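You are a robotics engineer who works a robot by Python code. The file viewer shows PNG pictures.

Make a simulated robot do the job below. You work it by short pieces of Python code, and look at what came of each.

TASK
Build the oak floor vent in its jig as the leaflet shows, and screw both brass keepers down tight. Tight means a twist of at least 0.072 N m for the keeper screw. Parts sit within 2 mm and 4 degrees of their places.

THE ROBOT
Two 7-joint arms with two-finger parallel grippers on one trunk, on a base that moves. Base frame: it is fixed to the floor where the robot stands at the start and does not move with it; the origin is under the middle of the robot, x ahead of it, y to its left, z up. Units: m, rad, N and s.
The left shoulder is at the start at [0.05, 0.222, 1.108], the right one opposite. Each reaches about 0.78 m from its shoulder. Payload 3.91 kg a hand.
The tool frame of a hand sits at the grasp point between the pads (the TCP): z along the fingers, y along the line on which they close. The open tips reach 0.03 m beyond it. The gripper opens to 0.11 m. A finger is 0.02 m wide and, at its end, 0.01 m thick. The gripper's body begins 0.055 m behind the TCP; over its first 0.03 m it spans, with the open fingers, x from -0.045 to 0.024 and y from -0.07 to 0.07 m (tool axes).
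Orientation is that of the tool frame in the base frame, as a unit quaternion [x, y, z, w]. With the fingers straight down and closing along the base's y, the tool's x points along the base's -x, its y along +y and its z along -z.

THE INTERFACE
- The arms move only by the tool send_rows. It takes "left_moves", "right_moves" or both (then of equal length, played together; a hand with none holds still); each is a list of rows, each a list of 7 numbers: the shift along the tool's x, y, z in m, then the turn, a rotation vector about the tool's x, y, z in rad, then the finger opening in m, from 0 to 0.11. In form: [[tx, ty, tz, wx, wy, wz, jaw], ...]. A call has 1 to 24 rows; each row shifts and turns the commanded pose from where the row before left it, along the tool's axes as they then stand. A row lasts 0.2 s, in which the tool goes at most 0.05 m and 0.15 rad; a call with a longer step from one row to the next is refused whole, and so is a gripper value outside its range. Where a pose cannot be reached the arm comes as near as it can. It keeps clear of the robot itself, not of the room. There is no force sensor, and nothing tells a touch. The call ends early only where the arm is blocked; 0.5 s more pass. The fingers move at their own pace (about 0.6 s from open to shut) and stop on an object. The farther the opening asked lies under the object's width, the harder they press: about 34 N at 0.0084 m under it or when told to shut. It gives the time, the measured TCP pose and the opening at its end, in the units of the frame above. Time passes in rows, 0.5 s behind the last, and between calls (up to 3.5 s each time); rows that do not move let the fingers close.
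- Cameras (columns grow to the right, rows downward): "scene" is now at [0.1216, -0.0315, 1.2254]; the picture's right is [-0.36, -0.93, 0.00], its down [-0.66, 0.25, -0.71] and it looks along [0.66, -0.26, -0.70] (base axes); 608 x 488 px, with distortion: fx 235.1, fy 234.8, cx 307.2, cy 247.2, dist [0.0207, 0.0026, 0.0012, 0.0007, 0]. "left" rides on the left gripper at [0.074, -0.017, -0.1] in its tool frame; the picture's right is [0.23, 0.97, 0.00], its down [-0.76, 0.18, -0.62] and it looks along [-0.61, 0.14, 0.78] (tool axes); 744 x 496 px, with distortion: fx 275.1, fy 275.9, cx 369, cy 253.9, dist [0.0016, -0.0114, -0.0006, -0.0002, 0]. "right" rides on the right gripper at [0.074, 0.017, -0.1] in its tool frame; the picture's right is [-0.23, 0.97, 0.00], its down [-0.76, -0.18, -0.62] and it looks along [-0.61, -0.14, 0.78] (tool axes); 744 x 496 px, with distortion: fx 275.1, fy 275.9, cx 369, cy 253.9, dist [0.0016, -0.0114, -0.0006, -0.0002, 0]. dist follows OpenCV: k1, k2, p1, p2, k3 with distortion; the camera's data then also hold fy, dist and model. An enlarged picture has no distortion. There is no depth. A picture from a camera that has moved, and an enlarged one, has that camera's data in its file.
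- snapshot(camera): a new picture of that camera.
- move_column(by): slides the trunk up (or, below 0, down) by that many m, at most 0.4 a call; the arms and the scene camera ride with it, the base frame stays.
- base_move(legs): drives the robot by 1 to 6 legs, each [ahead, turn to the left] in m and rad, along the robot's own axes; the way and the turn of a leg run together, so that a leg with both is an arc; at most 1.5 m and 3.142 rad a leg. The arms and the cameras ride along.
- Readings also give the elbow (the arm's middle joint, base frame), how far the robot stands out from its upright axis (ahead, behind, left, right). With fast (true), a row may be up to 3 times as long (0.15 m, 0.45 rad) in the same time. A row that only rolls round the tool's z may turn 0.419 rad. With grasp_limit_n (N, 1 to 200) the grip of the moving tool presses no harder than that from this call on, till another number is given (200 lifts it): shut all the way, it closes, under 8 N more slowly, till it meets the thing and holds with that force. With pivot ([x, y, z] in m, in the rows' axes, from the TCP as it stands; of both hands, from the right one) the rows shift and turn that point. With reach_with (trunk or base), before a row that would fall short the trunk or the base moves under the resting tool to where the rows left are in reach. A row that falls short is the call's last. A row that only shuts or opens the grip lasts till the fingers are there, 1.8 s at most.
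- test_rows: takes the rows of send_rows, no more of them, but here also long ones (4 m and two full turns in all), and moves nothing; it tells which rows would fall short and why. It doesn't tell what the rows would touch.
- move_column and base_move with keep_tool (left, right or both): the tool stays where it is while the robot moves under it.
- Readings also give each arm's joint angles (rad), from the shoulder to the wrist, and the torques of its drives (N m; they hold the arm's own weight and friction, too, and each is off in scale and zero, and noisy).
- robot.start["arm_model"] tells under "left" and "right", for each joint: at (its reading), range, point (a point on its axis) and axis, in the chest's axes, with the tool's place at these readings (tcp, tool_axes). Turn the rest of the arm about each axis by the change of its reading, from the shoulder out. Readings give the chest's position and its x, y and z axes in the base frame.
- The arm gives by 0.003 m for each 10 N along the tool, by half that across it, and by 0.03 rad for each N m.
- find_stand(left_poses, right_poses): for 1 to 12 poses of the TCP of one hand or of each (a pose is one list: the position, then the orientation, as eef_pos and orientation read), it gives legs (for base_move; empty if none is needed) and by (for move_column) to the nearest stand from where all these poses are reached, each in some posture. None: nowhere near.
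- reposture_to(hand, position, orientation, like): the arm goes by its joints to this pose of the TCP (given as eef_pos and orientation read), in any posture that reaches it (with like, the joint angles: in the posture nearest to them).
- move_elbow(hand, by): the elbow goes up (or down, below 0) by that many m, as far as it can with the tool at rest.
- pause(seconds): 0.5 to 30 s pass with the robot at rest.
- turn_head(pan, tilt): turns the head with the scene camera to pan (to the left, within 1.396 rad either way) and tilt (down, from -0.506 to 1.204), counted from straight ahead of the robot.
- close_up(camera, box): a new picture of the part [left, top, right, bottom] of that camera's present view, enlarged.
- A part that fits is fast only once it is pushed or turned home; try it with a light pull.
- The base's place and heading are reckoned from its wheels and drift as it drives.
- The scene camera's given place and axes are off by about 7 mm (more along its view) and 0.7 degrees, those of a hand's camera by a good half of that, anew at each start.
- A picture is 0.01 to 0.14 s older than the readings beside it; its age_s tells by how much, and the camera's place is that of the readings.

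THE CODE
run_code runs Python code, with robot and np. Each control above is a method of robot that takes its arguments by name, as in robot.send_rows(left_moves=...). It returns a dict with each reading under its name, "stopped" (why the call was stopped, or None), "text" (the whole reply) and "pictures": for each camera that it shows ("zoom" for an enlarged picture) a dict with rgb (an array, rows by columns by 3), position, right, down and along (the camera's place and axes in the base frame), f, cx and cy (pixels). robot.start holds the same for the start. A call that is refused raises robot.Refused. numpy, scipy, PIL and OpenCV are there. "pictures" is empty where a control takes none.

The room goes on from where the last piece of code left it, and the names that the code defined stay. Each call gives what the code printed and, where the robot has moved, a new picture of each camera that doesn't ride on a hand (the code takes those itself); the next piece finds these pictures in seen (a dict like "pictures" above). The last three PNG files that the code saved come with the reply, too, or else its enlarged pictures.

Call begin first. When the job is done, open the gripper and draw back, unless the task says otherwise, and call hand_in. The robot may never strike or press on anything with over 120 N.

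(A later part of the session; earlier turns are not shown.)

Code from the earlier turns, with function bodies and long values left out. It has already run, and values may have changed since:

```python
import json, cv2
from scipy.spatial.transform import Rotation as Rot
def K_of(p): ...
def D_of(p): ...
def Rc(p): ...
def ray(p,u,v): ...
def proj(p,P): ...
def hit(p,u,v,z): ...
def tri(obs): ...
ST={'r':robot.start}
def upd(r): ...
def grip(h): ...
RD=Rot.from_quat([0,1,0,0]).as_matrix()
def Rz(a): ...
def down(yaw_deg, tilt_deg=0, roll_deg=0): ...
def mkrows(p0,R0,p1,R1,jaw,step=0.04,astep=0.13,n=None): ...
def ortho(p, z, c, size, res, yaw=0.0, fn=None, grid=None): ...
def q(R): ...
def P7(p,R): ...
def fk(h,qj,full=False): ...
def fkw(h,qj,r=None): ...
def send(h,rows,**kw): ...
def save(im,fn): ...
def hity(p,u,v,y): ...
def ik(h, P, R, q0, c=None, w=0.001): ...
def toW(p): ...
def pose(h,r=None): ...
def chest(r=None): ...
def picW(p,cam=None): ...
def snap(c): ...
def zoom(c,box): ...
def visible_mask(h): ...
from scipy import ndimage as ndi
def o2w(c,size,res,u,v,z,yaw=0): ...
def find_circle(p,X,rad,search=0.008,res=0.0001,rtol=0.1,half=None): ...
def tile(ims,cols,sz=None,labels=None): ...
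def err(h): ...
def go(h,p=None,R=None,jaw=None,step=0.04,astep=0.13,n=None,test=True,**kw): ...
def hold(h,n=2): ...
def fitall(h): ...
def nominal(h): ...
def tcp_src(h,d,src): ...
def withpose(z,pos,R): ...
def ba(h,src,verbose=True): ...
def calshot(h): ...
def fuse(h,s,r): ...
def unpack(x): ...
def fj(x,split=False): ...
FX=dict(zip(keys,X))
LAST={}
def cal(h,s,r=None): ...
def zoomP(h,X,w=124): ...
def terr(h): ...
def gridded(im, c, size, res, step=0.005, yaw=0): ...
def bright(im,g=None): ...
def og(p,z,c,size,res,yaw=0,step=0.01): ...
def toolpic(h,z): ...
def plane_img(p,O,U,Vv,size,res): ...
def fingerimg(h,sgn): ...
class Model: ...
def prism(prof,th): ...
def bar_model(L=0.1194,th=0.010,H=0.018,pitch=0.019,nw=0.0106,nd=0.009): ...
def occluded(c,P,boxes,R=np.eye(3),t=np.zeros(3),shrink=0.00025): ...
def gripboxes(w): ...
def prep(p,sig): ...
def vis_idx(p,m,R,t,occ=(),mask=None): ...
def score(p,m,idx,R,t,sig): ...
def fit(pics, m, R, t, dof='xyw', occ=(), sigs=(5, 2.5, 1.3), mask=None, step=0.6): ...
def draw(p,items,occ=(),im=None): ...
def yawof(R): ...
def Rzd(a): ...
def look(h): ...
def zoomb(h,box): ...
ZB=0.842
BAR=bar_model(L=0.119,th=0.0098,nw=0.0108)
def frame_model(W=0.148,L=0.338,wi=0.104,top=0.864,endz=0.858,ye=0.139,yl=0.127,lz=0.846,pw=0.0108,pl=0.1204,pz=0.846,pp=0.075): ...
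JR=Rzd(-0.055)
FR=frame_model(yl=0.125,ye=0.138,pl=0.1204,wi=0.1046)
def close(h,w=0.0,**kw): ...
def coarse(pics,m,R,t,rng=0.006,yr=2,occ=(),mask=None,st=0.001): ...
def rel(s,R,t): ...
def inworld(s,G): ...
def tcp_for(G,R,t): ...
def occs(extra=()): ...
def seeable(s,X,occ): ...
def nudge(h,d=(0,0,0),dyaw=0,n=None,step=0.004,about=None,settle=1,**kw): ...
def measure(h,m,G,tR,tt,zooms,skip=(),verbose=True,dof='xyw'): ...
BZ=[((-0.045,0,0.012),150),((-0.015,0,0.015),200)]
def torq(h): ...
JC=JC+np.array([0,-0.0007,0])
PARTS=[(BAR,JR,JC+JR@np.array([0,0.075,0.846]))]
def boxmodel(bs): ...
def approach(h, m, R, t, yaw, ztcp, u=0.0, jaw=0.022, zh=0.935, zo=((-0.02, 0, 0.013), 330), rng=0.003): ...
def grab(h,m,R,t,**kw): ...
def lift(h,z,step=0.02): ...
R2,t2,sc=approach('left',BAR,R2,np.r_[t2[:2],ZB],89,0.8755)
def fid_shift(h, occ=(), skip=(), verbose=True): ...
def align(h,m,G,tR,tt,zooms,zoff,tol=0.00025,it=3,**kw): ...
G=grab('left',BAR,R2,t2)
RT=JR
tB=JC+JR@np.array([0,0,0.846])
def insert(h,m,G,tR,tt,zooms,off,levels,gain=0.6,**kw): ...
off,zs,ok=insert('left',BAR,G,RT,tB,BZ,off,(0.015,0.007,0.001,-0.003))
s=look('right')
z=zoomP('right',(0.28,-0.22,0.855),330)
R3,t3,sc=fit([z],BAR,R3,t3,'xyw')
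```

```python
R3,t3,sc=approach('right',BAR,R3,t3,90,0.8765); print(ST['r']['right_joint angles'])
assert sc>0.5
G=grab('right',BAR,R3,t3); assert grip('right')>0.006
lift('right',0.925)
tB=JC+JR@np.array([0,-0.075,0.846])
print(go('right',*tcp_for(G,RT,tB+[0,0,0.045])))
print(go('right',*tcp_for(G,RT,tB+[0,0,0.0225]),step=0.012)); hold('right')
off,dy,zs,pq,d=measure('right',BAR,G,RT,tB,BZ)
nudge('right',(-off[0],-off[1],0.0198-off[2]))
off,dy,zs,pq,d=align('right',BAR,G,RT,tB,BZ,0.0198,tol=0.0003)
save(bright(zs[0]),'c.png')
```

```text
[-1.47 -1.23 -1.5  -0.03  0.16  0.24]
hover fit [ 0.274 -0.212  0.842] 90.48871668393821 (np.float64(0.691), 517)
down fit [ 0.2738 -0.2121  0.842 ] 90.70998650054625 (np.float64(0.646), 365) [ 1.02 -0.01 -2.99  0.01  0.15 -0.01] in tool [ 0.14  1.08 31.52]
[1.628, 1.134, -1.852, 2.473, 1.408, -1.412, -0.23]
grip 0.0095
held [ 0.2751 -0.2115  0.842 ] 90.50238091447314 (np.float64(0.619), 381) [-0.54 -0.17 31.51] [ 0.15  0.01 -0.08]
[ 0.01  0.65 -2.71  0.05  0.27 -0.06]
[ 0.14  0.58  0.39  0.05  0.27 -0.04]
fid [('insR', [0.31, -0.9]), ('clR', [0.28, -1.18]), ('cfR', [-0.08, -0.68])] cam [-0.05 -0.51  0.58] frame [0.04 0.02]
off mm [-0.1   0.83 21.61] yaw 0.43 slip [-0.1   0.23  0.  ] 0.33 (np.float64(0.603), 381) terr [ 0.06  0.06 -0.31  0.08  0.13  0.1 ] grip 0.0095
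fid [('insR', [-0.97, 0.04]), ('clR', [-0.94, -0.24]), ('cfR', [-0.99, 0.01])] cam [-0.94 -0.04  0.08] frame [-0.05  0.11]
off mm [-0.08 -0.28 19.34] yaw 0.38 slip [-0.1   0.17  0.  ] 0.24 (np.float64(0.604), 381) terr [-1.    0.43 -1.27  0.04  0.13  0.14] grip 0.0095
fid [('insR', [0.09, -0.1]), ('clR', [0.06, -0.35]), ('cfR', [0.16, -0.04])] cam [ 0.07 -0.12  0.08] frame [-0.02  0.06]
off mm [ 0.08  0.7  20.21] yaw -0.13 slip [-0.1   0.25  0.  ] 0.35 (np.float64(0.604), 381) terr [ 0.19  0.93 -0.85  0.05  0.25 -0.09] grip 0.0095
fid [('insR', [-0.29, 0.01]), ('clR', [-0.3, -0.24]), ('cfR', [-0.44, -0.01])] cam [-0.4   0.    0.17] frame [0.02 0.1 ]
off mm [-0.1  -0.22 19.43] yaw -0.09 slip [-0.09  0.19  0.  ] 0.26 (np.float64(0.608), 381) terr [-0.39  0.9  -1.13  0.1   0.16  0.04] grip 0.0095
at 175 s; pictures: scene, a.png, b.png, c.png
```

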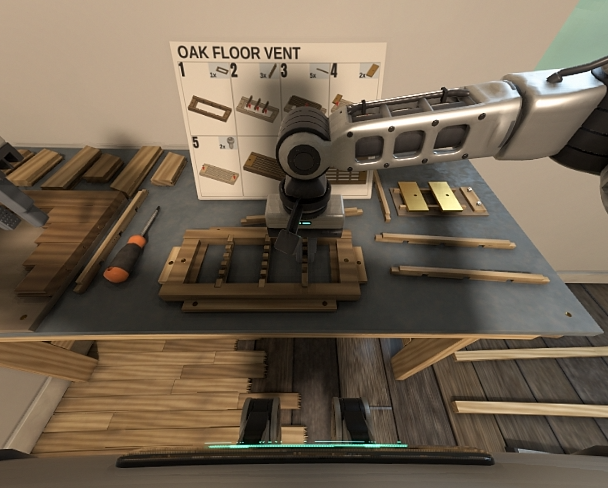

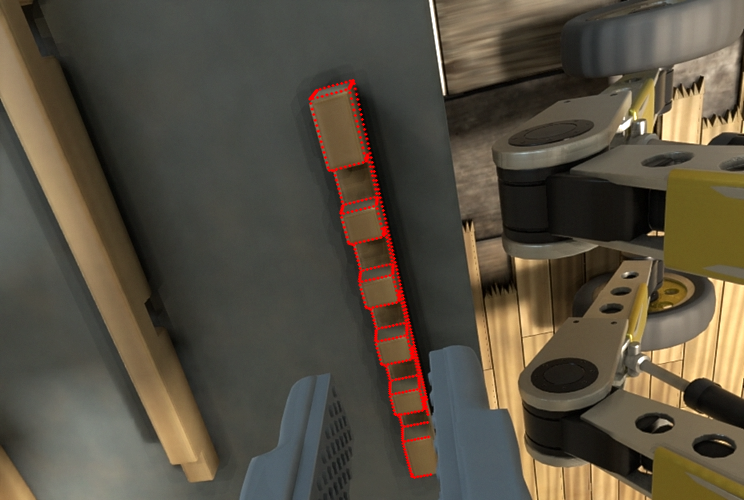

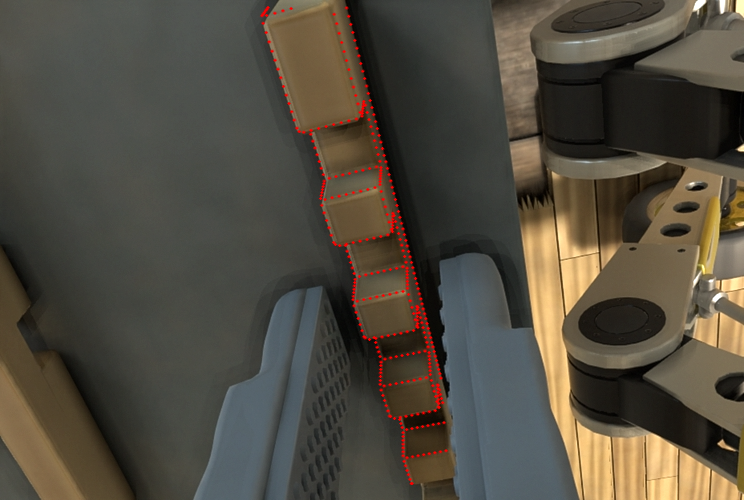

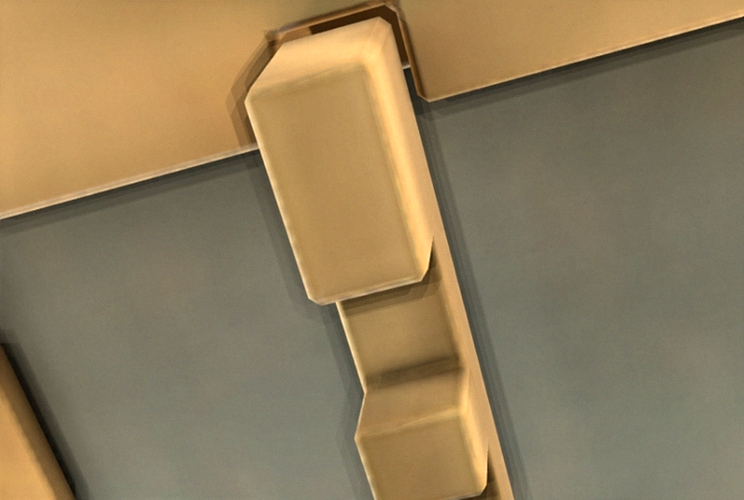

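```python
off,zs,ok=insert('right',BAR,G,RT,tB,BZ,off,(0.015,0.007,0.001,-0.003))
save(bright(zs[0]),'a.png')
if ok and off[2]<0.0008:
    nudge('right',(0,0,0.0025),step=0.002); print(close('right',0.024)); nudge('right',(0,0,0.05),step=0.015)
    PARTS.append((BAR,JR,tB))
    s=look('right'); z=zoomP('right',tB+[0,0.03,0.018],500); save(draw(z,[(m,R,t,(255,0,0)) for m,R,t in PARTS],occ=[(FR.boxes,JR,JC)]),'b.png')
```

```text
off mm [ 0.14  0.12 15.24] yaw -0.02 slip [-0.08  0.21  0.  ] 0.27 (np.float64(0.6), 371) terr [-0.52  1.02 -1.11  0.11  0.11  0.09] grip 0.0095
   torque [ 7.44  0.61  6.65 -0.32  0.14 -0.28  0.02]
off mm [-0.3  -0.02  8.27] yaw -0.04 slip [-0.1   0.08  0.  ] 0.1 (np.float64(0.618), 349) terr [-0.6   1.44  0.35  0.28  0.02  0.24] grip 0.0095
   torque [ 7.13  0.98  5.51 -0.39  0.12 -0.88  0.14]
off mm [-0.43 -0.18  1.62] yaw -0.11 slip [-0.14  0.08  0.  ] 0.11 (np.float64(0.661), 338) terr [-0.69  0.63  0.94  0.21 -0.03  0.16] grip 0.0095
   torque [ 7.09  0.95  5.41 -0.32  0.09 -0.96  0.12]
off mm [-0.5   0.17 -0.38] yaw 0.52 slip [-0.15  0.38  0.  ] 0.71 (np.float64(0.659), 335) terr [-0.46  0.92  3.64  0.2  -0.01  0.19] grip 0.0095
   torque [ 5.74  0.93  3.32 -0.27  0.   -0.54  0.1 ]
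0.0244
at 183 s; pictures: scene, a.png, b.png
```

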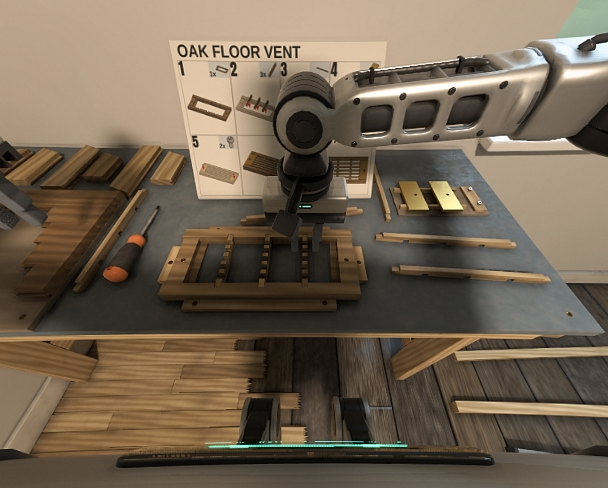

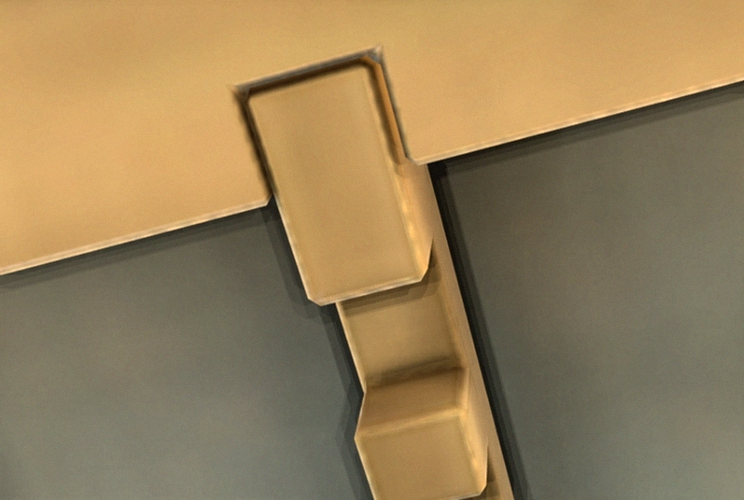

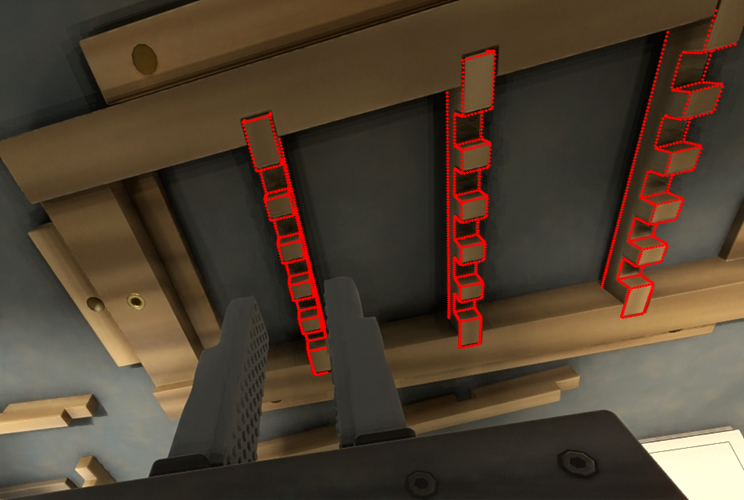

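```python
lift('right',0.96)
print(go('right',(0.36,-0.29,0.97),down(-8),jaw=0.11)); hold('right',3); sa=look('right')
Za=[zoomP('right',(0.36,y,0.85),220) for y in (-0.18,-0.29,-0.40)]
save(sa,'a.png')
def side(p,x,yc,size=(0.3,0.03),res=0.0002,ang=0): return bright(plane_img(p,(x,yc,0.851),Rzd(ang)@[0,-1,0],(0,0,-1),size,res))
save(np.vstack([bright(z) for z in Za[::2]]),'b.png')
save(og(sa,0.86,(0.40,-0.29),(0.34,0.14),0.0003,step=0.02),'c.png')
```

```text
[ 0.14 -0.86 -0.8   0.46  0.04  0.37]
at 187 s; pictures: scene, a.png, b.png, c.png
```

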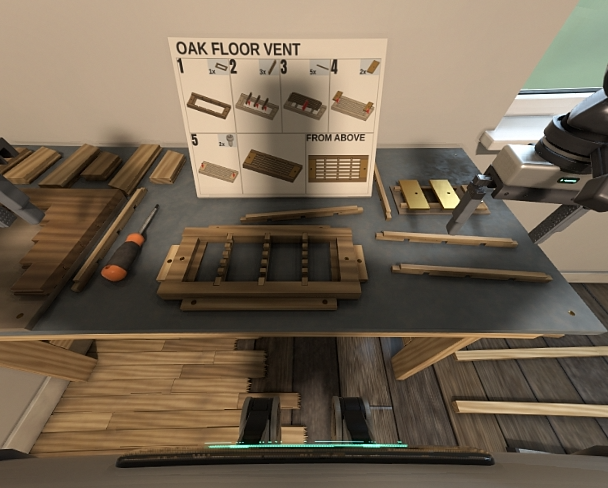

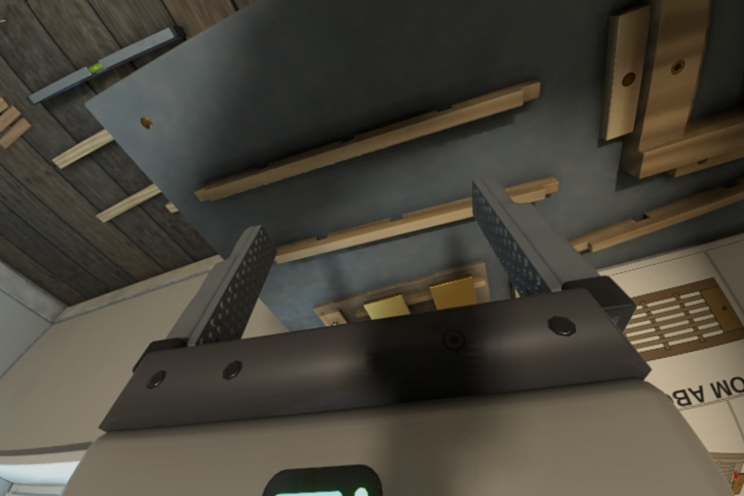

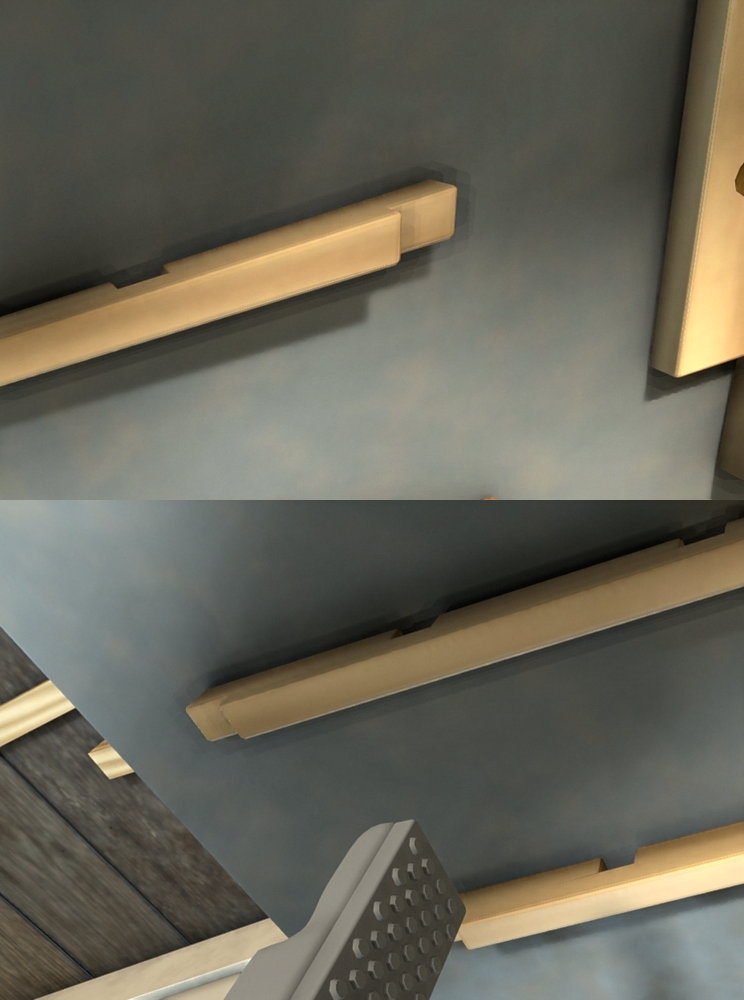

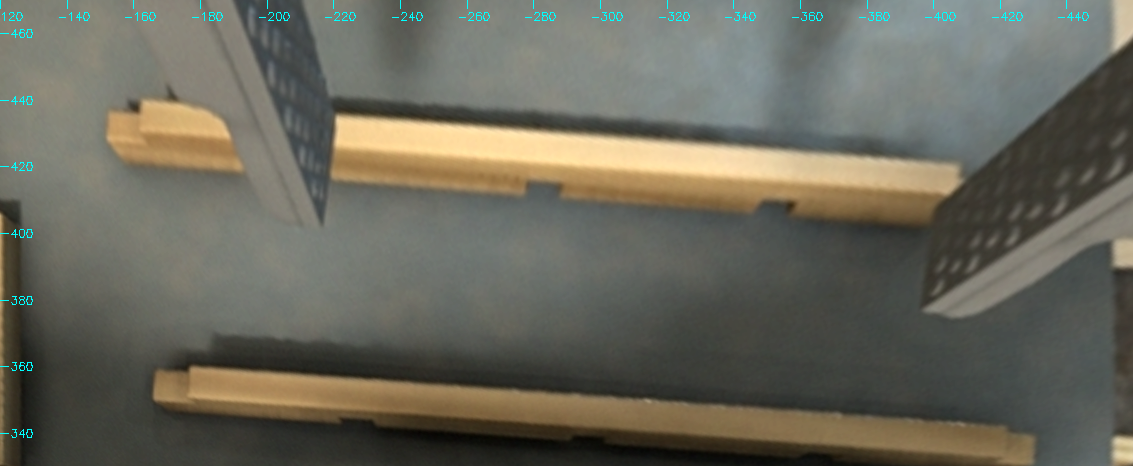

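```python
print(go('right',(0.33,-0.29,0.91),down(-8,-20))); hold('right'); sb=look('right')
Zb=[zoomP('right',(0.35,y,0.85),260) for y in (-0.20,-0.29,-0.39)]
def slat_model(L=0.274,Lt=0.248,th=0.0098,H=0.018,hs=0.012,pitch=0.075,nw=0.0108,nd=0.007):
    prof=[(-L/2,0),(-L/2,hs),(-Lt/2,hs),(-Lt/2,H),(Lt/2,H),(Lt/2,hs),(L/2,hs),(L/2,0)]
    B=[(-Lt/2,Lt/2,-th/2,th/2,nd,H)]; last=L/2
    for k in (1,0,-1):
        c=k*pitch; prof+=[(c+nw/2,0),(c+nw/2,nd),(c-nw/2,nd),(c-nw/2,0)]; B.append((c+nw/2,last,-th/2,th/2,0,hs)); last=c-nw/2
    B.append((-L/2,last,-th/2,th/2,0,hs))
    return Model(prism(prof,th),B)
SP=dict(L=0.274,Lt=0.248,th=0.0098,H=0.018,hs=0.012,pitch=0.075,nw=0.0108,nd=0.007)
SL=slat_model(**SP)
Ra,ta=coarse(Za,SL,Rzd(85.8),(0.3455,-0.299,ZB),rng=0.004,yr=0.6)
Ra,ta,sc=fit(Za+Zb,SL,Ra,ta,'xyw'); print(ta,yawof(Ra),sc)
PP=[fit(Z,SL,Ra,ta,'xyw')[:2] for Z in (Za,Zb)]
def msc(m): 
    return sum(score(p,m,vis_idx(p,m,R,t),R,t,1.3) for Z,(R,t) in zip((Za,Zb),PP) for p in Z)
for par,rng in dict(L=0.006,Lt=0.006,hs=0.003,nd=0.003,H=0.002,pitch=0.002,nw=0.0012).items():
    vals=SP[par]+np.linspace(-rng,rng,25); scs=[]
    for v in vals:
        m=slat_model(**{**SP,par:v}); scs.append(msc(m)/sum(len(vis_idx(p,m,R,t)) for Z,(R,t) in zip((Za,Zb),PP) for p in Z))
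    SP[par]=float(vals[np.argmax(scs)]); print(par,round(SP[par],5),round(max(scs),3))
SL=slat_model(**SP)
save(np.vstack([draw(z,[(SL,*PP[1],(255,0,0))]) for z in Zb[::2]]),'a.png')
```

```text
[-1.19 -0.4  -0.5   0.25  0.07 -0.22]
[ 0.3468 -0.2993  0.842 ] 85.75345926449315 (np.float64(0.556), 2234)
L 0.2725 0.663
Lt 0.2465 0.667
hs 0.012 0.667
nd 0.00925 0.673
H 0.018 0.673
pitch 0.07467 0.675
nw 0.0109 0.675
at 188 s; pictures: scene, a.png
```

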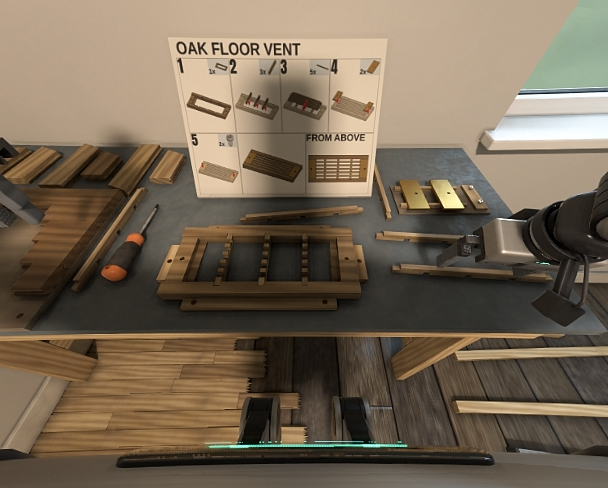

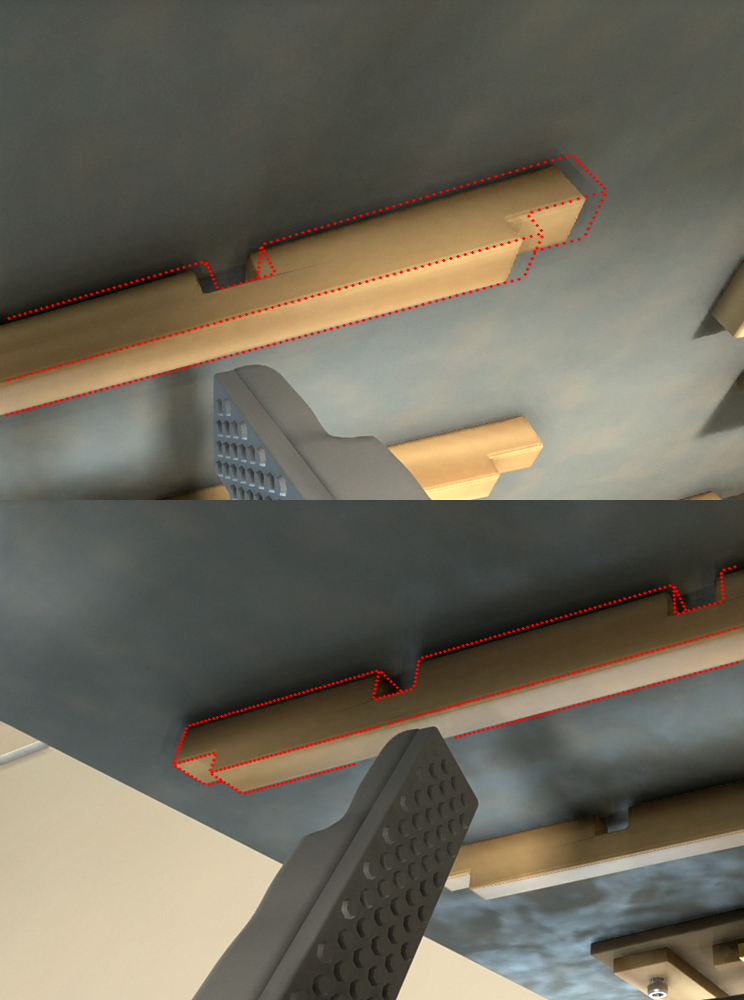

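```python
# corner pixels read from the zooms
print('L end top far', tri([(Za[0],400,262),(Zb[0],510,279)]))
print('L end step far', tri([(Za[0],455,238),(Zb[0],566,238)]))
print('L end step near', tri([(Za[0],456,186),(Zb[0],586,198)]))
print('L end bottom near', tri([(Za[0],437,180),(Zb[0],556,166)]))
print('R end top far', tri([(Za[2],243,239),(Zb[2],243,293)]))
print('R end step near', tri([(Za[2],187,208),(Zb[2],175,264)]))
print('R end bottom near', tri([(Za[2],213,187),(Zb[2],188,227)]))
print('notch L a', tri([(Za[0],112,283),(Zb[0],194,270)]),tri([(Za[0],163,265),(Zb[0],247,254)]))
print('notch R a', tri([(Za[2],393,131),(Zb[2],379,171)]),tri([(Za[2],438,115),(Zb[2],420,159)]))
print(sa['position'],sb['position'])
```

```text
L end top far (array([ 0.3615, -0.1746,  0.8566]), [array([ 1.9, -1.2]), array([-2.3,  0.8])])
L end step far (array([ 0.3637, -0.1605,  0.8487]), [array([ 0.4, -0.3]), array([-0.5,  0.2])])
L end step near (array([ 0.353 , -0.1612,  0.8507]), [array([ 0.6, -0.4]), array([-0.8,  0.3])])
L end bottom near (array([ 0.354 , -0.16  ,  0.8389]), [array([-1.5,  1. ]), array([ 2. , -0.8])])
R end top far (array([ 0.3432, -0.4245,  0.8566]), [array([0.3, 0. ]), array([-0.3,  0. ])])
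R end step near (array([ 0.3326, -0.4368,  0.8503]), [array([-0.5, -0.1]), array([ 0.5, -0.1])])
R end bottom near (array([ 0.3324, -0.4358,  0.8389]), [array([-2.7, -0.4]), array([ 2.9, -0.3])])
notch L a (array([ 0.3484, -0.2293,  0.8392]), [array([ 0.7, -0.4]), array([-0.8,  0.3])]) (array([ 0.3489, -0.2181,  0.8393]), [array([-0.9,  0.5]), array([ 1.1, -0.4])])
notch R a (array([ 0.338 , -0.3827,  0.8363]), [array([4. , 0.3]), array([-4. ,  0.6])]) (array([ 0.3382, -0.3696,  0.8374]), [array([1.8, 0.1]), array([-1.9,  0.3])])
[ 0.2891 -0.2614  1.0672] [ 0.2296 -0.2566  0.9758]
at 188 s; pictures: none, as the robot has not moved
```

```python
for Z,pts in ((Za,[(0,437,180),(0,163,265),(0,112,283),(2,438,115),(2,393,131),(2,213,187)]),(Zb,[(0,556,166),(0,247,254),(0,194,270),(2,420,159),(2,379,171),(2,188,227)])):
    Q=np.array([hit(Z[i],u,v,ZB) for i,u,v in pts]); print(Q[:,:2].round(4).tolist()); print(np.linalg.norm(Q-Q[0],axis=1).round(4))
print(PP)
print(terr('right'))
print(fuse('right',snap('right'),ST['r'])[2])
for z in Zb: print(z['f'],z['cx'],z['cy'],z['position'])
```

```text
[[0.353, -0.1611], [0.3482, -0.2184], [0.3477, -0.2298], [0.337, -0.3678], [0.3364, -0.3805], [0.3321, -0.4328]]
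[0.     0.0575 0.0689 0.2073 0.2201 0.2726]
[[0.3512, -0.1625], [0.3466, -0.2191], [0.346, -0.2297], [0.3346, -0.3653], [0.3338, -0.3765], [0.3298, -0.4324]]
[0.     0.0567 0.0673 0.2035 0.2147 0.2707]
[(array([[ 0.0737, -0.9973,  0.    ],
       [ 0.9973,  0.0737,  0.    ],
       [ 0.    ,  0.    ,  1.    ]]), array([ 0.3469, -0.2994,  0.842 ])), (array([[ 0.0745, -0.9972,  0.    ],
       [ 0.9972,  0.0745,  0.    ],
       [ 0.    ,  0.    ,  1.    ]]), array([ 0.3443, -0.2967,  0.842 ]))]
[-0.71 -0.28 -0.82  0.25  0.17 -0.2 ]
((array([ 0.3287, -0.2904,  0.9095]), array([[-0.9311,  0.143 ,  0.3355],
       [ 0.1358,  0.9897, -0.0449],
       [-0.3385,  0.0037, -0.941 ]])), (array([ 0.3292, -0.2902,  0.9085]), array([[-0.9313,  0.143 ,  0.3351],
       [ 0.1362,  0.9897, -0.044 ],
       [-0.3379,  0.0046, -0.9412]])), (array([ 0.3299, -0.2902,  0.9095]), array([[-0.9309,  0.1418,  0.3366],
       [ 0.1345,  0.9898, -0.0451],
       [-0.3396,  0.0032, -0.9406]])))
760.5 -72.1 577.9 [ 0.2296 -0.2566  0.9758]
785.8 366.0 433.6 [ 0.2296 -0.2566  0.9758]
779.6 738.4 307.9 [ 0.2296 -0.2566  0.9758]
at 188 s; pictures: none, as the robot has not moved
```

```python
SP=dict(L=0.272,Lt=0.246,th=0.0098,H=0.018,hs=0.012,pitch=0.075,nw=0.0108,nd=0.009); SL=slat_model(**SP)
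for Z in (Za,Zb):
    for dz in (0,-0.001,-0.002,-0.003):
        c=Z[0]['position']; t0_=np.array([0.3469,-0.2985,ZB]) if Z is Za else np.array([0.3443,-0.2975,ZB])
        t0_=c+(t0_-c)*(c[2]-ZB-dz)/(c[2]-ZB)
        R,t,sc=fit(Z,SL,Ra,t0_,'xyzw',sigs=(2.5,1.3)); print(t,round(yawof(R),2),sc)
def sideimg(Z,R,t):
    out=[]
    for z,u in zip(Z,(0.1,0,-0.1)):
        im=bright(plane_img(z,t+R@[u,0.0049,0.009],R@[-1,0,0],(0,0,-1),(0.1,0.03),0.0002)); out.append(im)
    im=np.hstack(out)
    for u in (-0.136,-0.123,-0.0804,-0.0696,-0.0054,0.0054,0.0696,0.0804,0.123,0.136): cv2.line(im,(int(750-u/0.0002),0),(int(750-u/0.0002),20),(255,0,0),1); cv2.line(im,(int(750-u/0.0002),130),(int(750-u/0.0002),150),(255,0,0),1)
    return im
save(np.vstack([sideimg(Za,Ra,np.array([0.3469,-0.2975,ZB])),sideimg(Zb,Ra,np.array([0.3443,-0.2975,ZB]))]),'a.png')
```

```text
[ 0.347  -0.2993  0.8416] 85.77 (np.float64(0.746), 1160)
[ 0.347  -0.2994  0.8414] 85.78 (np.float64(0.746), 1160)
[ 0.3471 -0.2994  0.8413] 85.77 (np.float64(0.746), 1160)
[ 0.347  -0.2994  0.8415] 85.78 (np.float64(0.746), 1160)
[ 0.3457 -0.299   0.8404] 85.7 (np.float64(0.645), 1171)
[ 0.3457 -0.299   0.8404] 85.7 (np.float64(0.644), 1172)
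[ 0.3457 -0.299   0.8404] 85.7 (np.float64(0.644), 1172)
[ 0.3512 -0.2988  0.8351] 85.7 (np.float64(0.653), 1187)
at 188 s; pictures: a.png
```

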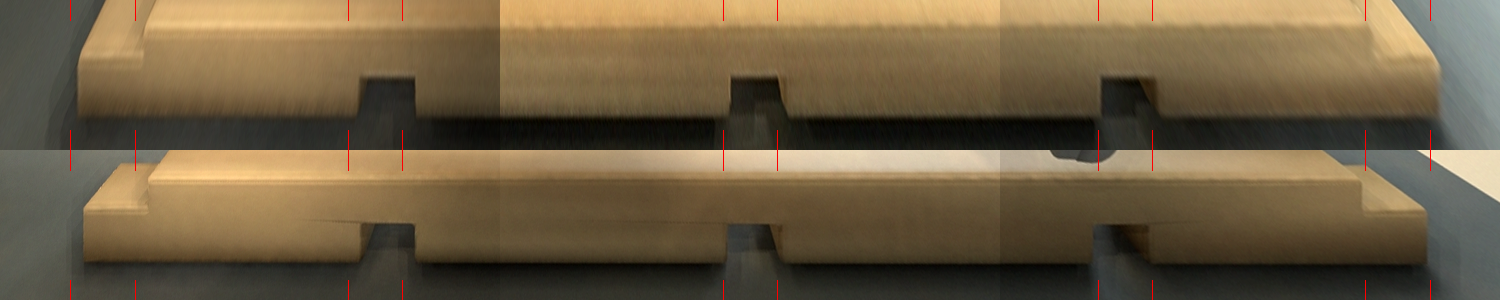

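```python
print(proj(sa,FX['insR']),proj(sa,FX['clR']))
VV=[]
for p,R in [((0.37,-0.14,0.95),down(-13,0)),((0.36,-0.13,0.93),down(-80,0)),((0.37,-0.16,0.93),down(70,0)),((0.40,-0.2,0.97),down(-13,15))]:
    go('right',p,R); hold('right'); s=look('right'); d,n=fid_shift('right',occs())
    Z=[zoomP('right',(0.355,-0.175,0.85),160),zoomP('right',(0.35,-0.225,0.85),160)]
    VV.append((Z,d))
SP=dict(L=0.275,Lt=0.249,th=0.0098,H=0.018,hs=0.012,pitch=0.075,nw=0.0108,nd=0.009); SL=slat_model(**SP)
Zall=[withpose(z,z['position']-d,Rc(z)) for Z,d in VV for z in Z]
for z0 in (0.839,0.842):
    R,t,sc=fit(Zall,SL,Ra,(0.3472,-0.2995,z0),'xyz'); print(t,round(yawof(R),2),sc)
save(tile([draw(z,[(SL,R,t,(255,0,0))]) for z in Zall[::2]],2),'a.png')
```

```text
[[679.0075  66.3985]] [[629.4379  78.4965]]
fid [('insR', [-0.62, -0.37]), ('clR', [-0.34, -0.31])] cam [-0.3  -0.28 -0.13] frame [-0.23 -0.06]
fid [('insR', [-0.77, -0.29]), ('clR', [-0.53, -0.22])] cam [-0.51 -0.2   0.02] frame [-0.22 -0.08]
fid [('insR', [-0.07, -0.65]), ('clR', [0.18, -0.37])] cam [ 0.17 -0.25 -0.18] frame [-0.16 -0.18]
fid [('insR', [-0.12, -0.48]), ('clR', [0.09, -0.37]), ('cbR', [0.3, -0.3])] cam [ 0.13 -0.4   0.14] frame [-0.22 -0.12]
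[ 0.3472 -0.2988  0.8399] 85.75 (np.float64(0.778), 2051)
[ 0.3472 -0.2988  0.8399] 85.75 (np.float64(0.778), 2051)
at 202 s; pictures: scene, a.png
```

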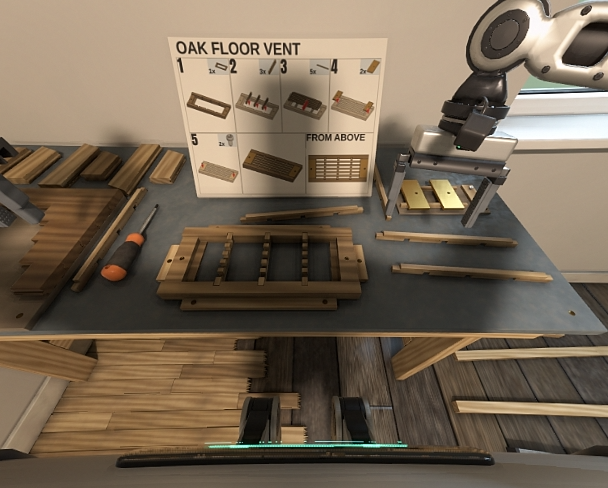

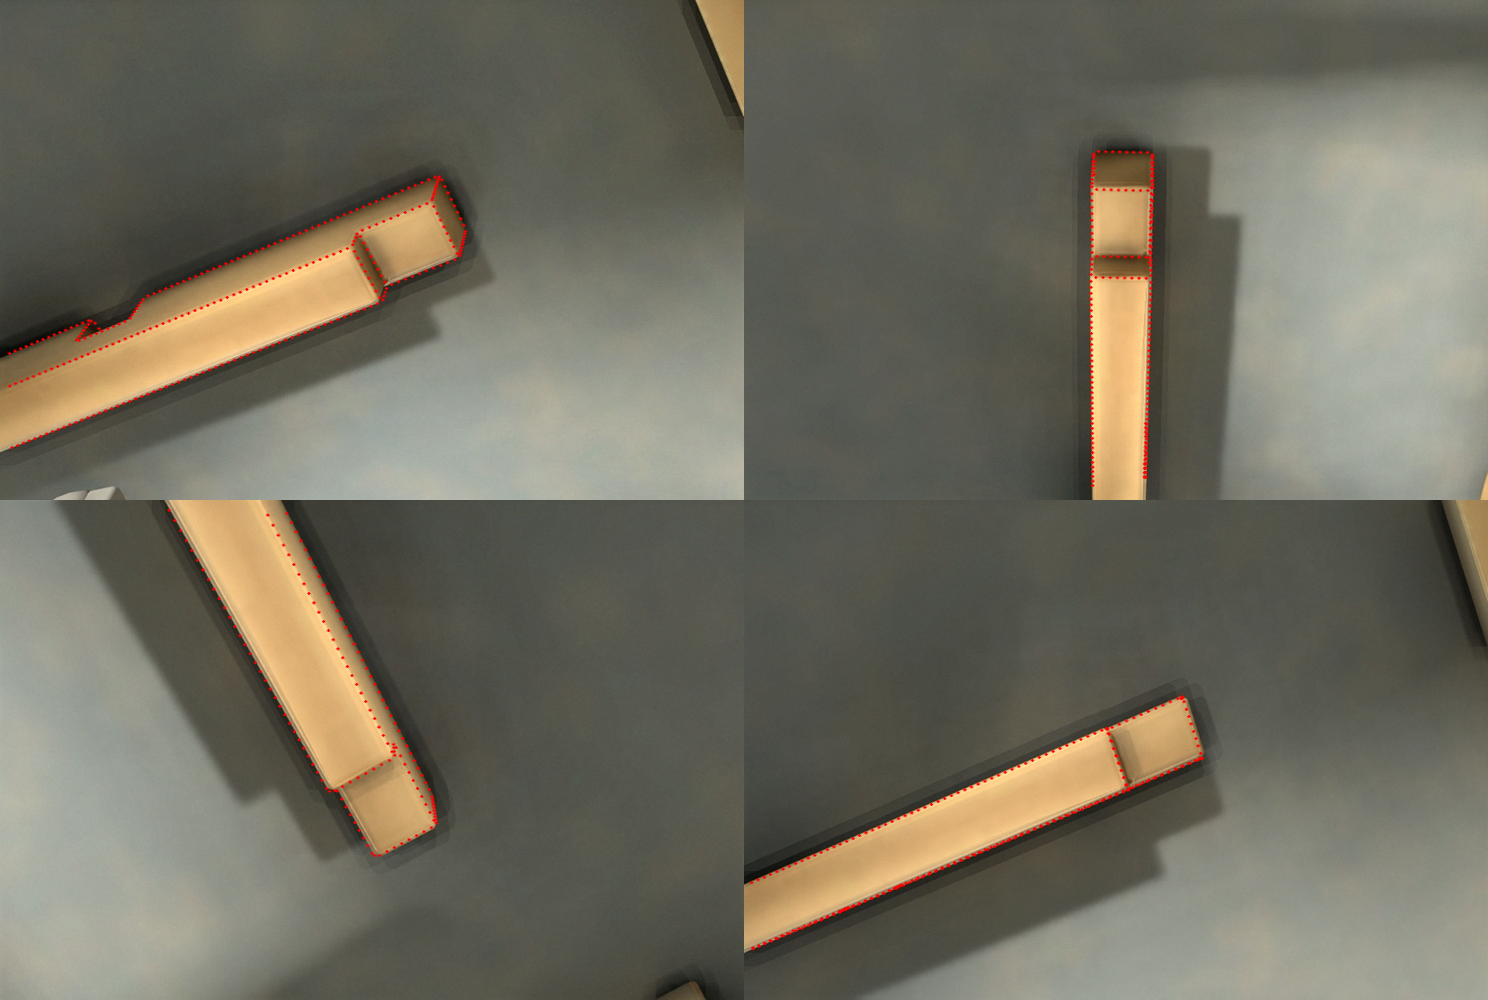

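```python
ZB=0.840
JC=JC+np.array([-0.0002,-0.0001,0])
for k in ('insL','insR'): FX[k]=FX[k]+np.array([-0.0002,-0.0001,0])
BV=[]
for p,R in [((0.37,0.02,0.94),down(-13,0)),((0.375,0.0,0.93),down(-85,0)),((0.37,0.06,0.93),down(80,0)),((0.37,0.10,0.95),down(-13,0)),((0.37,0.14,0.93),down(85,0))]:
    go('right',p,R); hold('right'); s=look('right'); d,n=fid_shift('right',occs())
    Z=[]
    for yb in (-0.075,0,0.075):
        X=JC+[0,yb,0.86]; u,v=proj(s,X)[0]
        if 40<u<700 and 20<v<290: z=zoomP('right',X,260); Z.append((yb,withpose(z,z['position']-d,Rc(z))))
    BV+=Z
BP=dict(L=0.119,th=0.0098,H=0.020,pitch=0.019,nw=0.0108,nd=0.009)
BAR=bar_model(**BP); FR=frame_model(yl=0.125,ye=0.138,pl=0.1204,wi=0.1046,pz=0.844)
PARTS=[]
for yb in (0.075,0,-0.075):
    Z=[z for y,z in BV if y==yb]
    R,t,sc=fit(Z,BAR,JR,JC+[0,yb,0.844],'xyzw',occ=[(FR.boxes,JR,JC)],sigs=(2.5,1.3)); print(len(Z),(t-JC)*1000,round(yawof(R),2),sc); PARTS.append((BAR,R,t))
for par,rng in dict(pitch=0.0004,nd=0.003,H=0.003,nw=0.0008,th=0.0006).items():
    vals=BP[par]+np.linspace(-rng,rng,13); scs=[]
    for v in vals:
        m=bar_model(**{**BP,par:v}); a_=0;n_=0
        for (m0,R,t),yb in zip(PARTS,(0.075,0,-0.075)):
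            tt=t-[0,0,v-BP['H']] if par=='H' else t
            for y,z in BV:
                if y==yb: i=vis_idx(z,m,R,tt,[(FR.boxes,JR,JC)]); a_+=score(z,m,i,R,tt,1.3); n_+=len(i)
        scs.append(a_/n_)
    print(par,round(vals[np.argmax(scs)],5),np.round(scs,3))
print(fit([z for y,z in BV],FR,JR,JC,'xyzw',occ=occs(),sigs=(2.5,1.3))[1:],JC)
save(draw(BV[3][1],[(m,R,t,(255,0,0)) for m,R,t in PARTS],occ=[(FR.boxes,JR,JC)]),'a.png')
```

```text
fid [('cfR', [0.01, -0.49])] cam [ 0.02 -0.36  0.16] frame [0. 0.]
fid [('insR', [0.15, 0.62])] cam [ 0.07  0.22 -0.21] frame [0.05 0.16]
fid [] cam [0. 0. 0.] frame [0. 0.]
fid [('insL', [0.41, -0.11]), ('insR', [0.34, -0.09]), ('clL', [0.37, -0.12]), ('cfR', [0.37, -0.3])] cam [ 0.34 -0.18  0.05] frame [0.02 0.06]
fid [] cam [0. 0. 0.] frame [0. 0.]
4 [  0.7724  74.9822 843.2687] -0.22 (np.float64(0.62), 1735)
5 [ -0.1471  -0.1927 843.3193] -0.12 (np.float64(0.689), 2615)
4 [ -0.306  -75.5991 843.3306] -0.14 (np.float64(0.689), 1960)
pitch 0.01893 [0.645 0.652 0.658 0.664 0.668 0.67  0.67  0.666 0.66  0.652 0.642 0.635 0.626]
nd 0.0095 [0.654 0.657 0.66  0.662 0.666 0.668 0.67  0.672 0.67  0.665 0.654 0.645 0.638]
H 0.019 [0.63  0.641 0.659 0.67  0.674 0.673 0.67  0.661 0.653 0.646 0.643 0.642 0.641]
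nw 0.0108 [0.648 0.653 0.658 0.663 0.667 0.67  0.67  0.67  0.669 0.666 0.663 0.658 0.653]
th 0.0096 [0.66  0.665 0.669 0.672 0.673 0.672 0.67  0.664 0.657 0.649 0.642 0.633 0.625]
(array([ 0.3726,  0.0769, -0.0004]), (np.float64(0.584), 6536)) [0.3722 0.0764 0.    ]
at 219 s; pictures: scene, a.png
```

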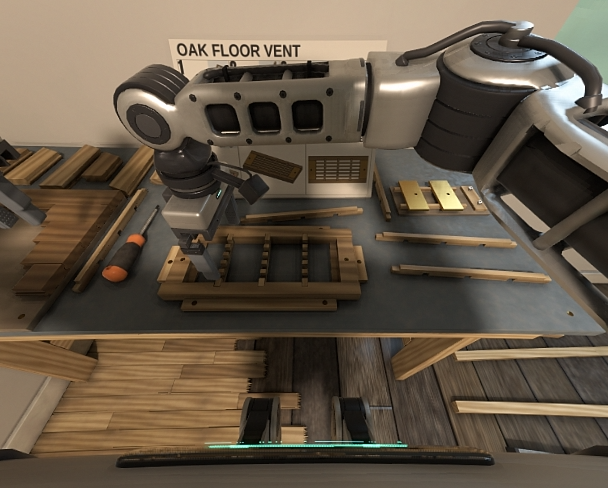

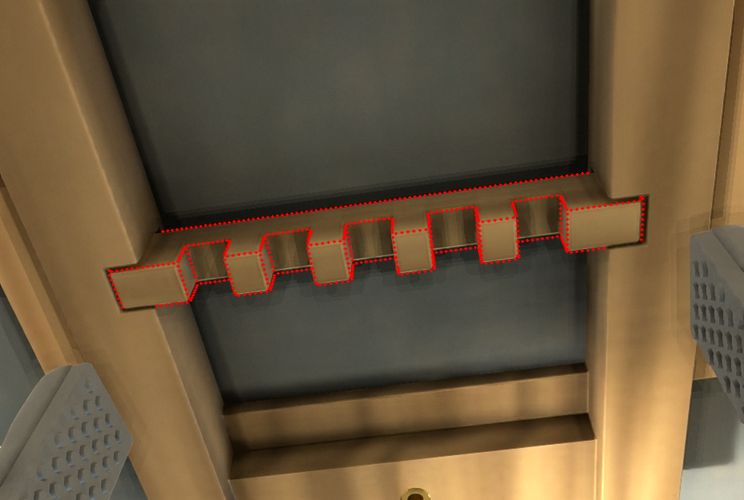

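```python
BAR=bar_model(L=0.119,th=0.0097,H=0.019,pitch=0.019,nw=0.0108,nd=0.0093)
PARTS=[(BAR,R,t+[0,0,0.001]) for m,R,t in PARTS]
SP=dict(L=0.275,Lt=0.249,th=0.0097,H=0.018,hs=0.012,pitch=0.075,nw=0.0108,nd=0.009); SL=slat_model(**SP)
def scan_u(pics,m,R,t,rng=0.003,occ=()):
    cross=lambda P: np.ones(len(P),bool)
    us=np.arange(-rng,rng+1e-9,0.0001); I=[]
    for p in pics:
        i=vis_idx(p,m,R,t,occ); I.append(i)
    sc=np.array([sum(score(p,m,i,R,t+R@[u,0,0],1.3) for p,i in zip(pics,I)) for u in us])
    return us[sc.argmax()],sc.max()-np.median(sc)
def slat_zooms(h):
    P,Rt=LAST[h]['tcp']; return [zoomP(h,P+Rt@np.array([0.075,0,0.035]),130),zoomP(h,P+Rt@np.array([0.035,0,0.03]),170)]
def slat_down(h,R,t,yaw,u=0.0,depth=0.005,jaw=0.022):
    y=yawof(R); y=yaw+((y-yaw+90)%180-90); c=t+R@np.array([u,0,0]); zt=ZB+0.018-depth+0.03
    go(h,(c[0],c[1],zt+0.03),down(y),jaw=jaw); go(h,(c[0],c[1],zt),step=0.01); hold(h)
    for i in range(3):
        s=look(h); zs=slat_zooms(h); R,t,sc=fit(zs,SL,R,t,'xyw'); g=rel(s,R,t); e=terr(h)
        print('down',t,round(yawof(R),2),sc,'in tool',np.round(g[1]*1000,2),e)
        dz=zt-s['tcp'][0][2]
        if sc[0]<0.45 or (abs(dz)<0.0005 and abs(g[1][1])<0.0007): break
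        nudge(h,s['tcp'][1]@[0,g[1][1],0]+[0,0,dz])
    save(np.vstack([draw(z,[(SL,R,t,(255,0,0))]) for z in zs]),'a.png')
    return R,t,sc[0]
def slat_grab(h,R,t):
    print('grip',close(h)); s=look(h); zs=slat_zooms(h)
    R2,t2,sc=fit(zs,SL,R,t,'xyw'); print('moved',np.round(R.T@(t2-t)*1000,2),round(yawof(R2@R.T),2),sc,'scan',scan_u(zs,SL,R2,t2))
    G=rel(s,R2,t2); print('G',np.round(G[1]*1000,2),np.round(np.degrees(Rot.from_matrix(G[0]@RD.T).as_rotvec()),2)); return G
lift('right',0.96)
print(go('right',(0.35,-0.29,0.96),down(85.75),jaw=0.022))
Ra,ta,sc=slat_down('right',Rzd(85.75),np.array([0.3472,-0.2988,ZB]),90)
```

```text
[-0.3  -3.99 -3.    0.41 -0.03 -0.  ]
down [ 0.347  -0.2982  0.84  ] 85.63 (np.float64(0.654), 217) in tool [ 0.42 -0.3  40.84] [-0.48  0.94 -2.16  0.11 -0.02 -0.12]
down [ 0.3471 -0.2977  0.84  ] 85.63 (np.float64(0.656), 222) in tool [-0.46  0.32 43.39] [-0.15  0.54 -1.77  0.11 -0.09 -0.09]
at 226 s; pictures: scene, a.png
```

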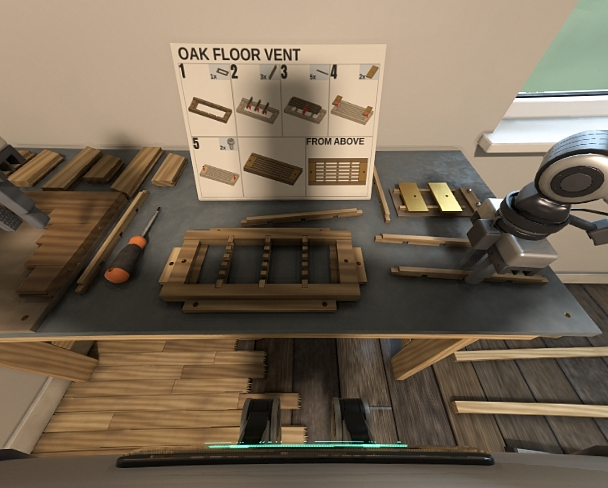

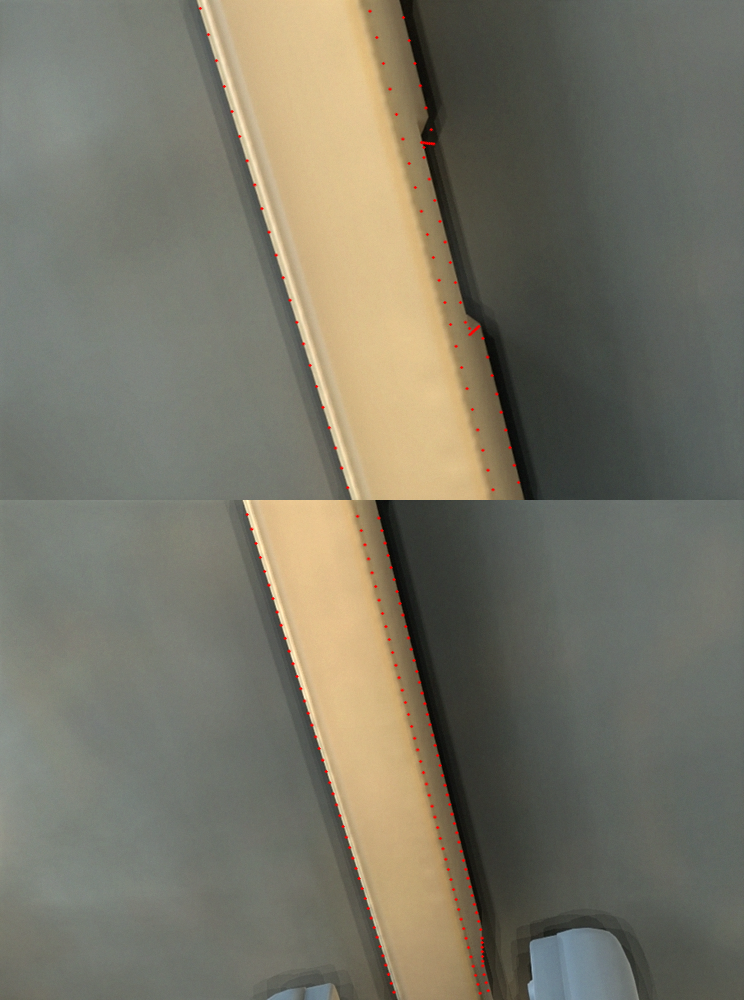

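```python
def notch_u(z,R,t,show=None):
    # centre of the notch nearest under the camera, along the slat, relative to the model
    c=R.T@(z['position']-t); u0=0.075*np.sign(c[0]); sv=np.sign(c[1]); res=0.00005
    im=plane_img(z,t+R@[u0,sv*0.00485,0.0],R@[1,0,0],R@[0,sv,0],(0.026,0.005),res)
    g=np.log(im.astype(np.float32)+6); g=cv2.GaussianBlur(g,(0,0),1.0)
    wood=g[...,0]+ (g[...,0]-g[...,2])*2
    dv=-np.gradient(wood,axis=0); rows=np.arange(im.shape[0])
    # silhouette = outermost strong fall of 'woodness'
    e=dv[25:80].argmax(0)+25.; e=ndi.median_filter(e,7); us=(np.arange(len(e))-len(e)/2)*res
    base=np.polyfit(us[np.abs(us)>0.009],e[np.abs(us)>0.009],1); e0=e-np.polyval(base,us)
    dep=np.median(e0[np.abs(us)<0.003]); ins=np.where((e0<dep/2)&(np.abs(us)<0.0095))[0]
    a_,b_=us[ins[0]],us[ins[-1]]
    # half depth of the notch lies 4.5 mm above the bottom plane
    k=(c[2]-0.0045)/c[2]; a_,b_=[c[0]+(u0+x-c[0])*k-u0 for x in (a_,b_)]
    if show:
        v=bright(im).copy()
        for i in range(0,len(e),4): v[int(e[i]),i]=(255,0,0)
        save(cv2.resize(v,None,fx=2,fy=2),show)
    return (a_+b_)/2,b_-a_,dep*res
def slat_grab(h,R,t):
    print('grip',close(h)); s=look(h); zs=slat_zooms(h)
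    R2,t2,sc=fit(zs,SL,R,t,'xyw'); print('moved',np.round(R.T@(t2-t)*1000,2),round(yawof(R2@R.T),2),sc)
    du,w,dep=notch_u(zs[0],R2,t2,'b.png'); print('notch',np.round([du*1000,w*1000,dep*1000],2))
    if 0.009<w<0.013: t2=t2+R2@[du,0,0]
    else: print('NOTCH NOT FOUND')
    save(draw(zs[0],[(SL,R2,t2,(255,0,0))]),'a.png')
    G=rel(s,R2,t2); print('t',t2,'G',np.round(G[1]*1000,2),np.round(np.degrees(Rot.from_matrix(G[0]@RD.T).as_rotvec()),2)); return G
G=slat_grab('right',Ra,ta)
```

```text
grip 0.0088
moved [ 0.3  -0.64  0.  ] 0.03 (np.float64(0.681), 204)
notch [-1.07 11.08 -0.85]
t [ 0.3477 -0.2985  0.84  ] G [ 0.27 -0.3  43.28] [-0.08  0.12  0.01]
at 227 s; pictures: scene, b.png, a.png
```

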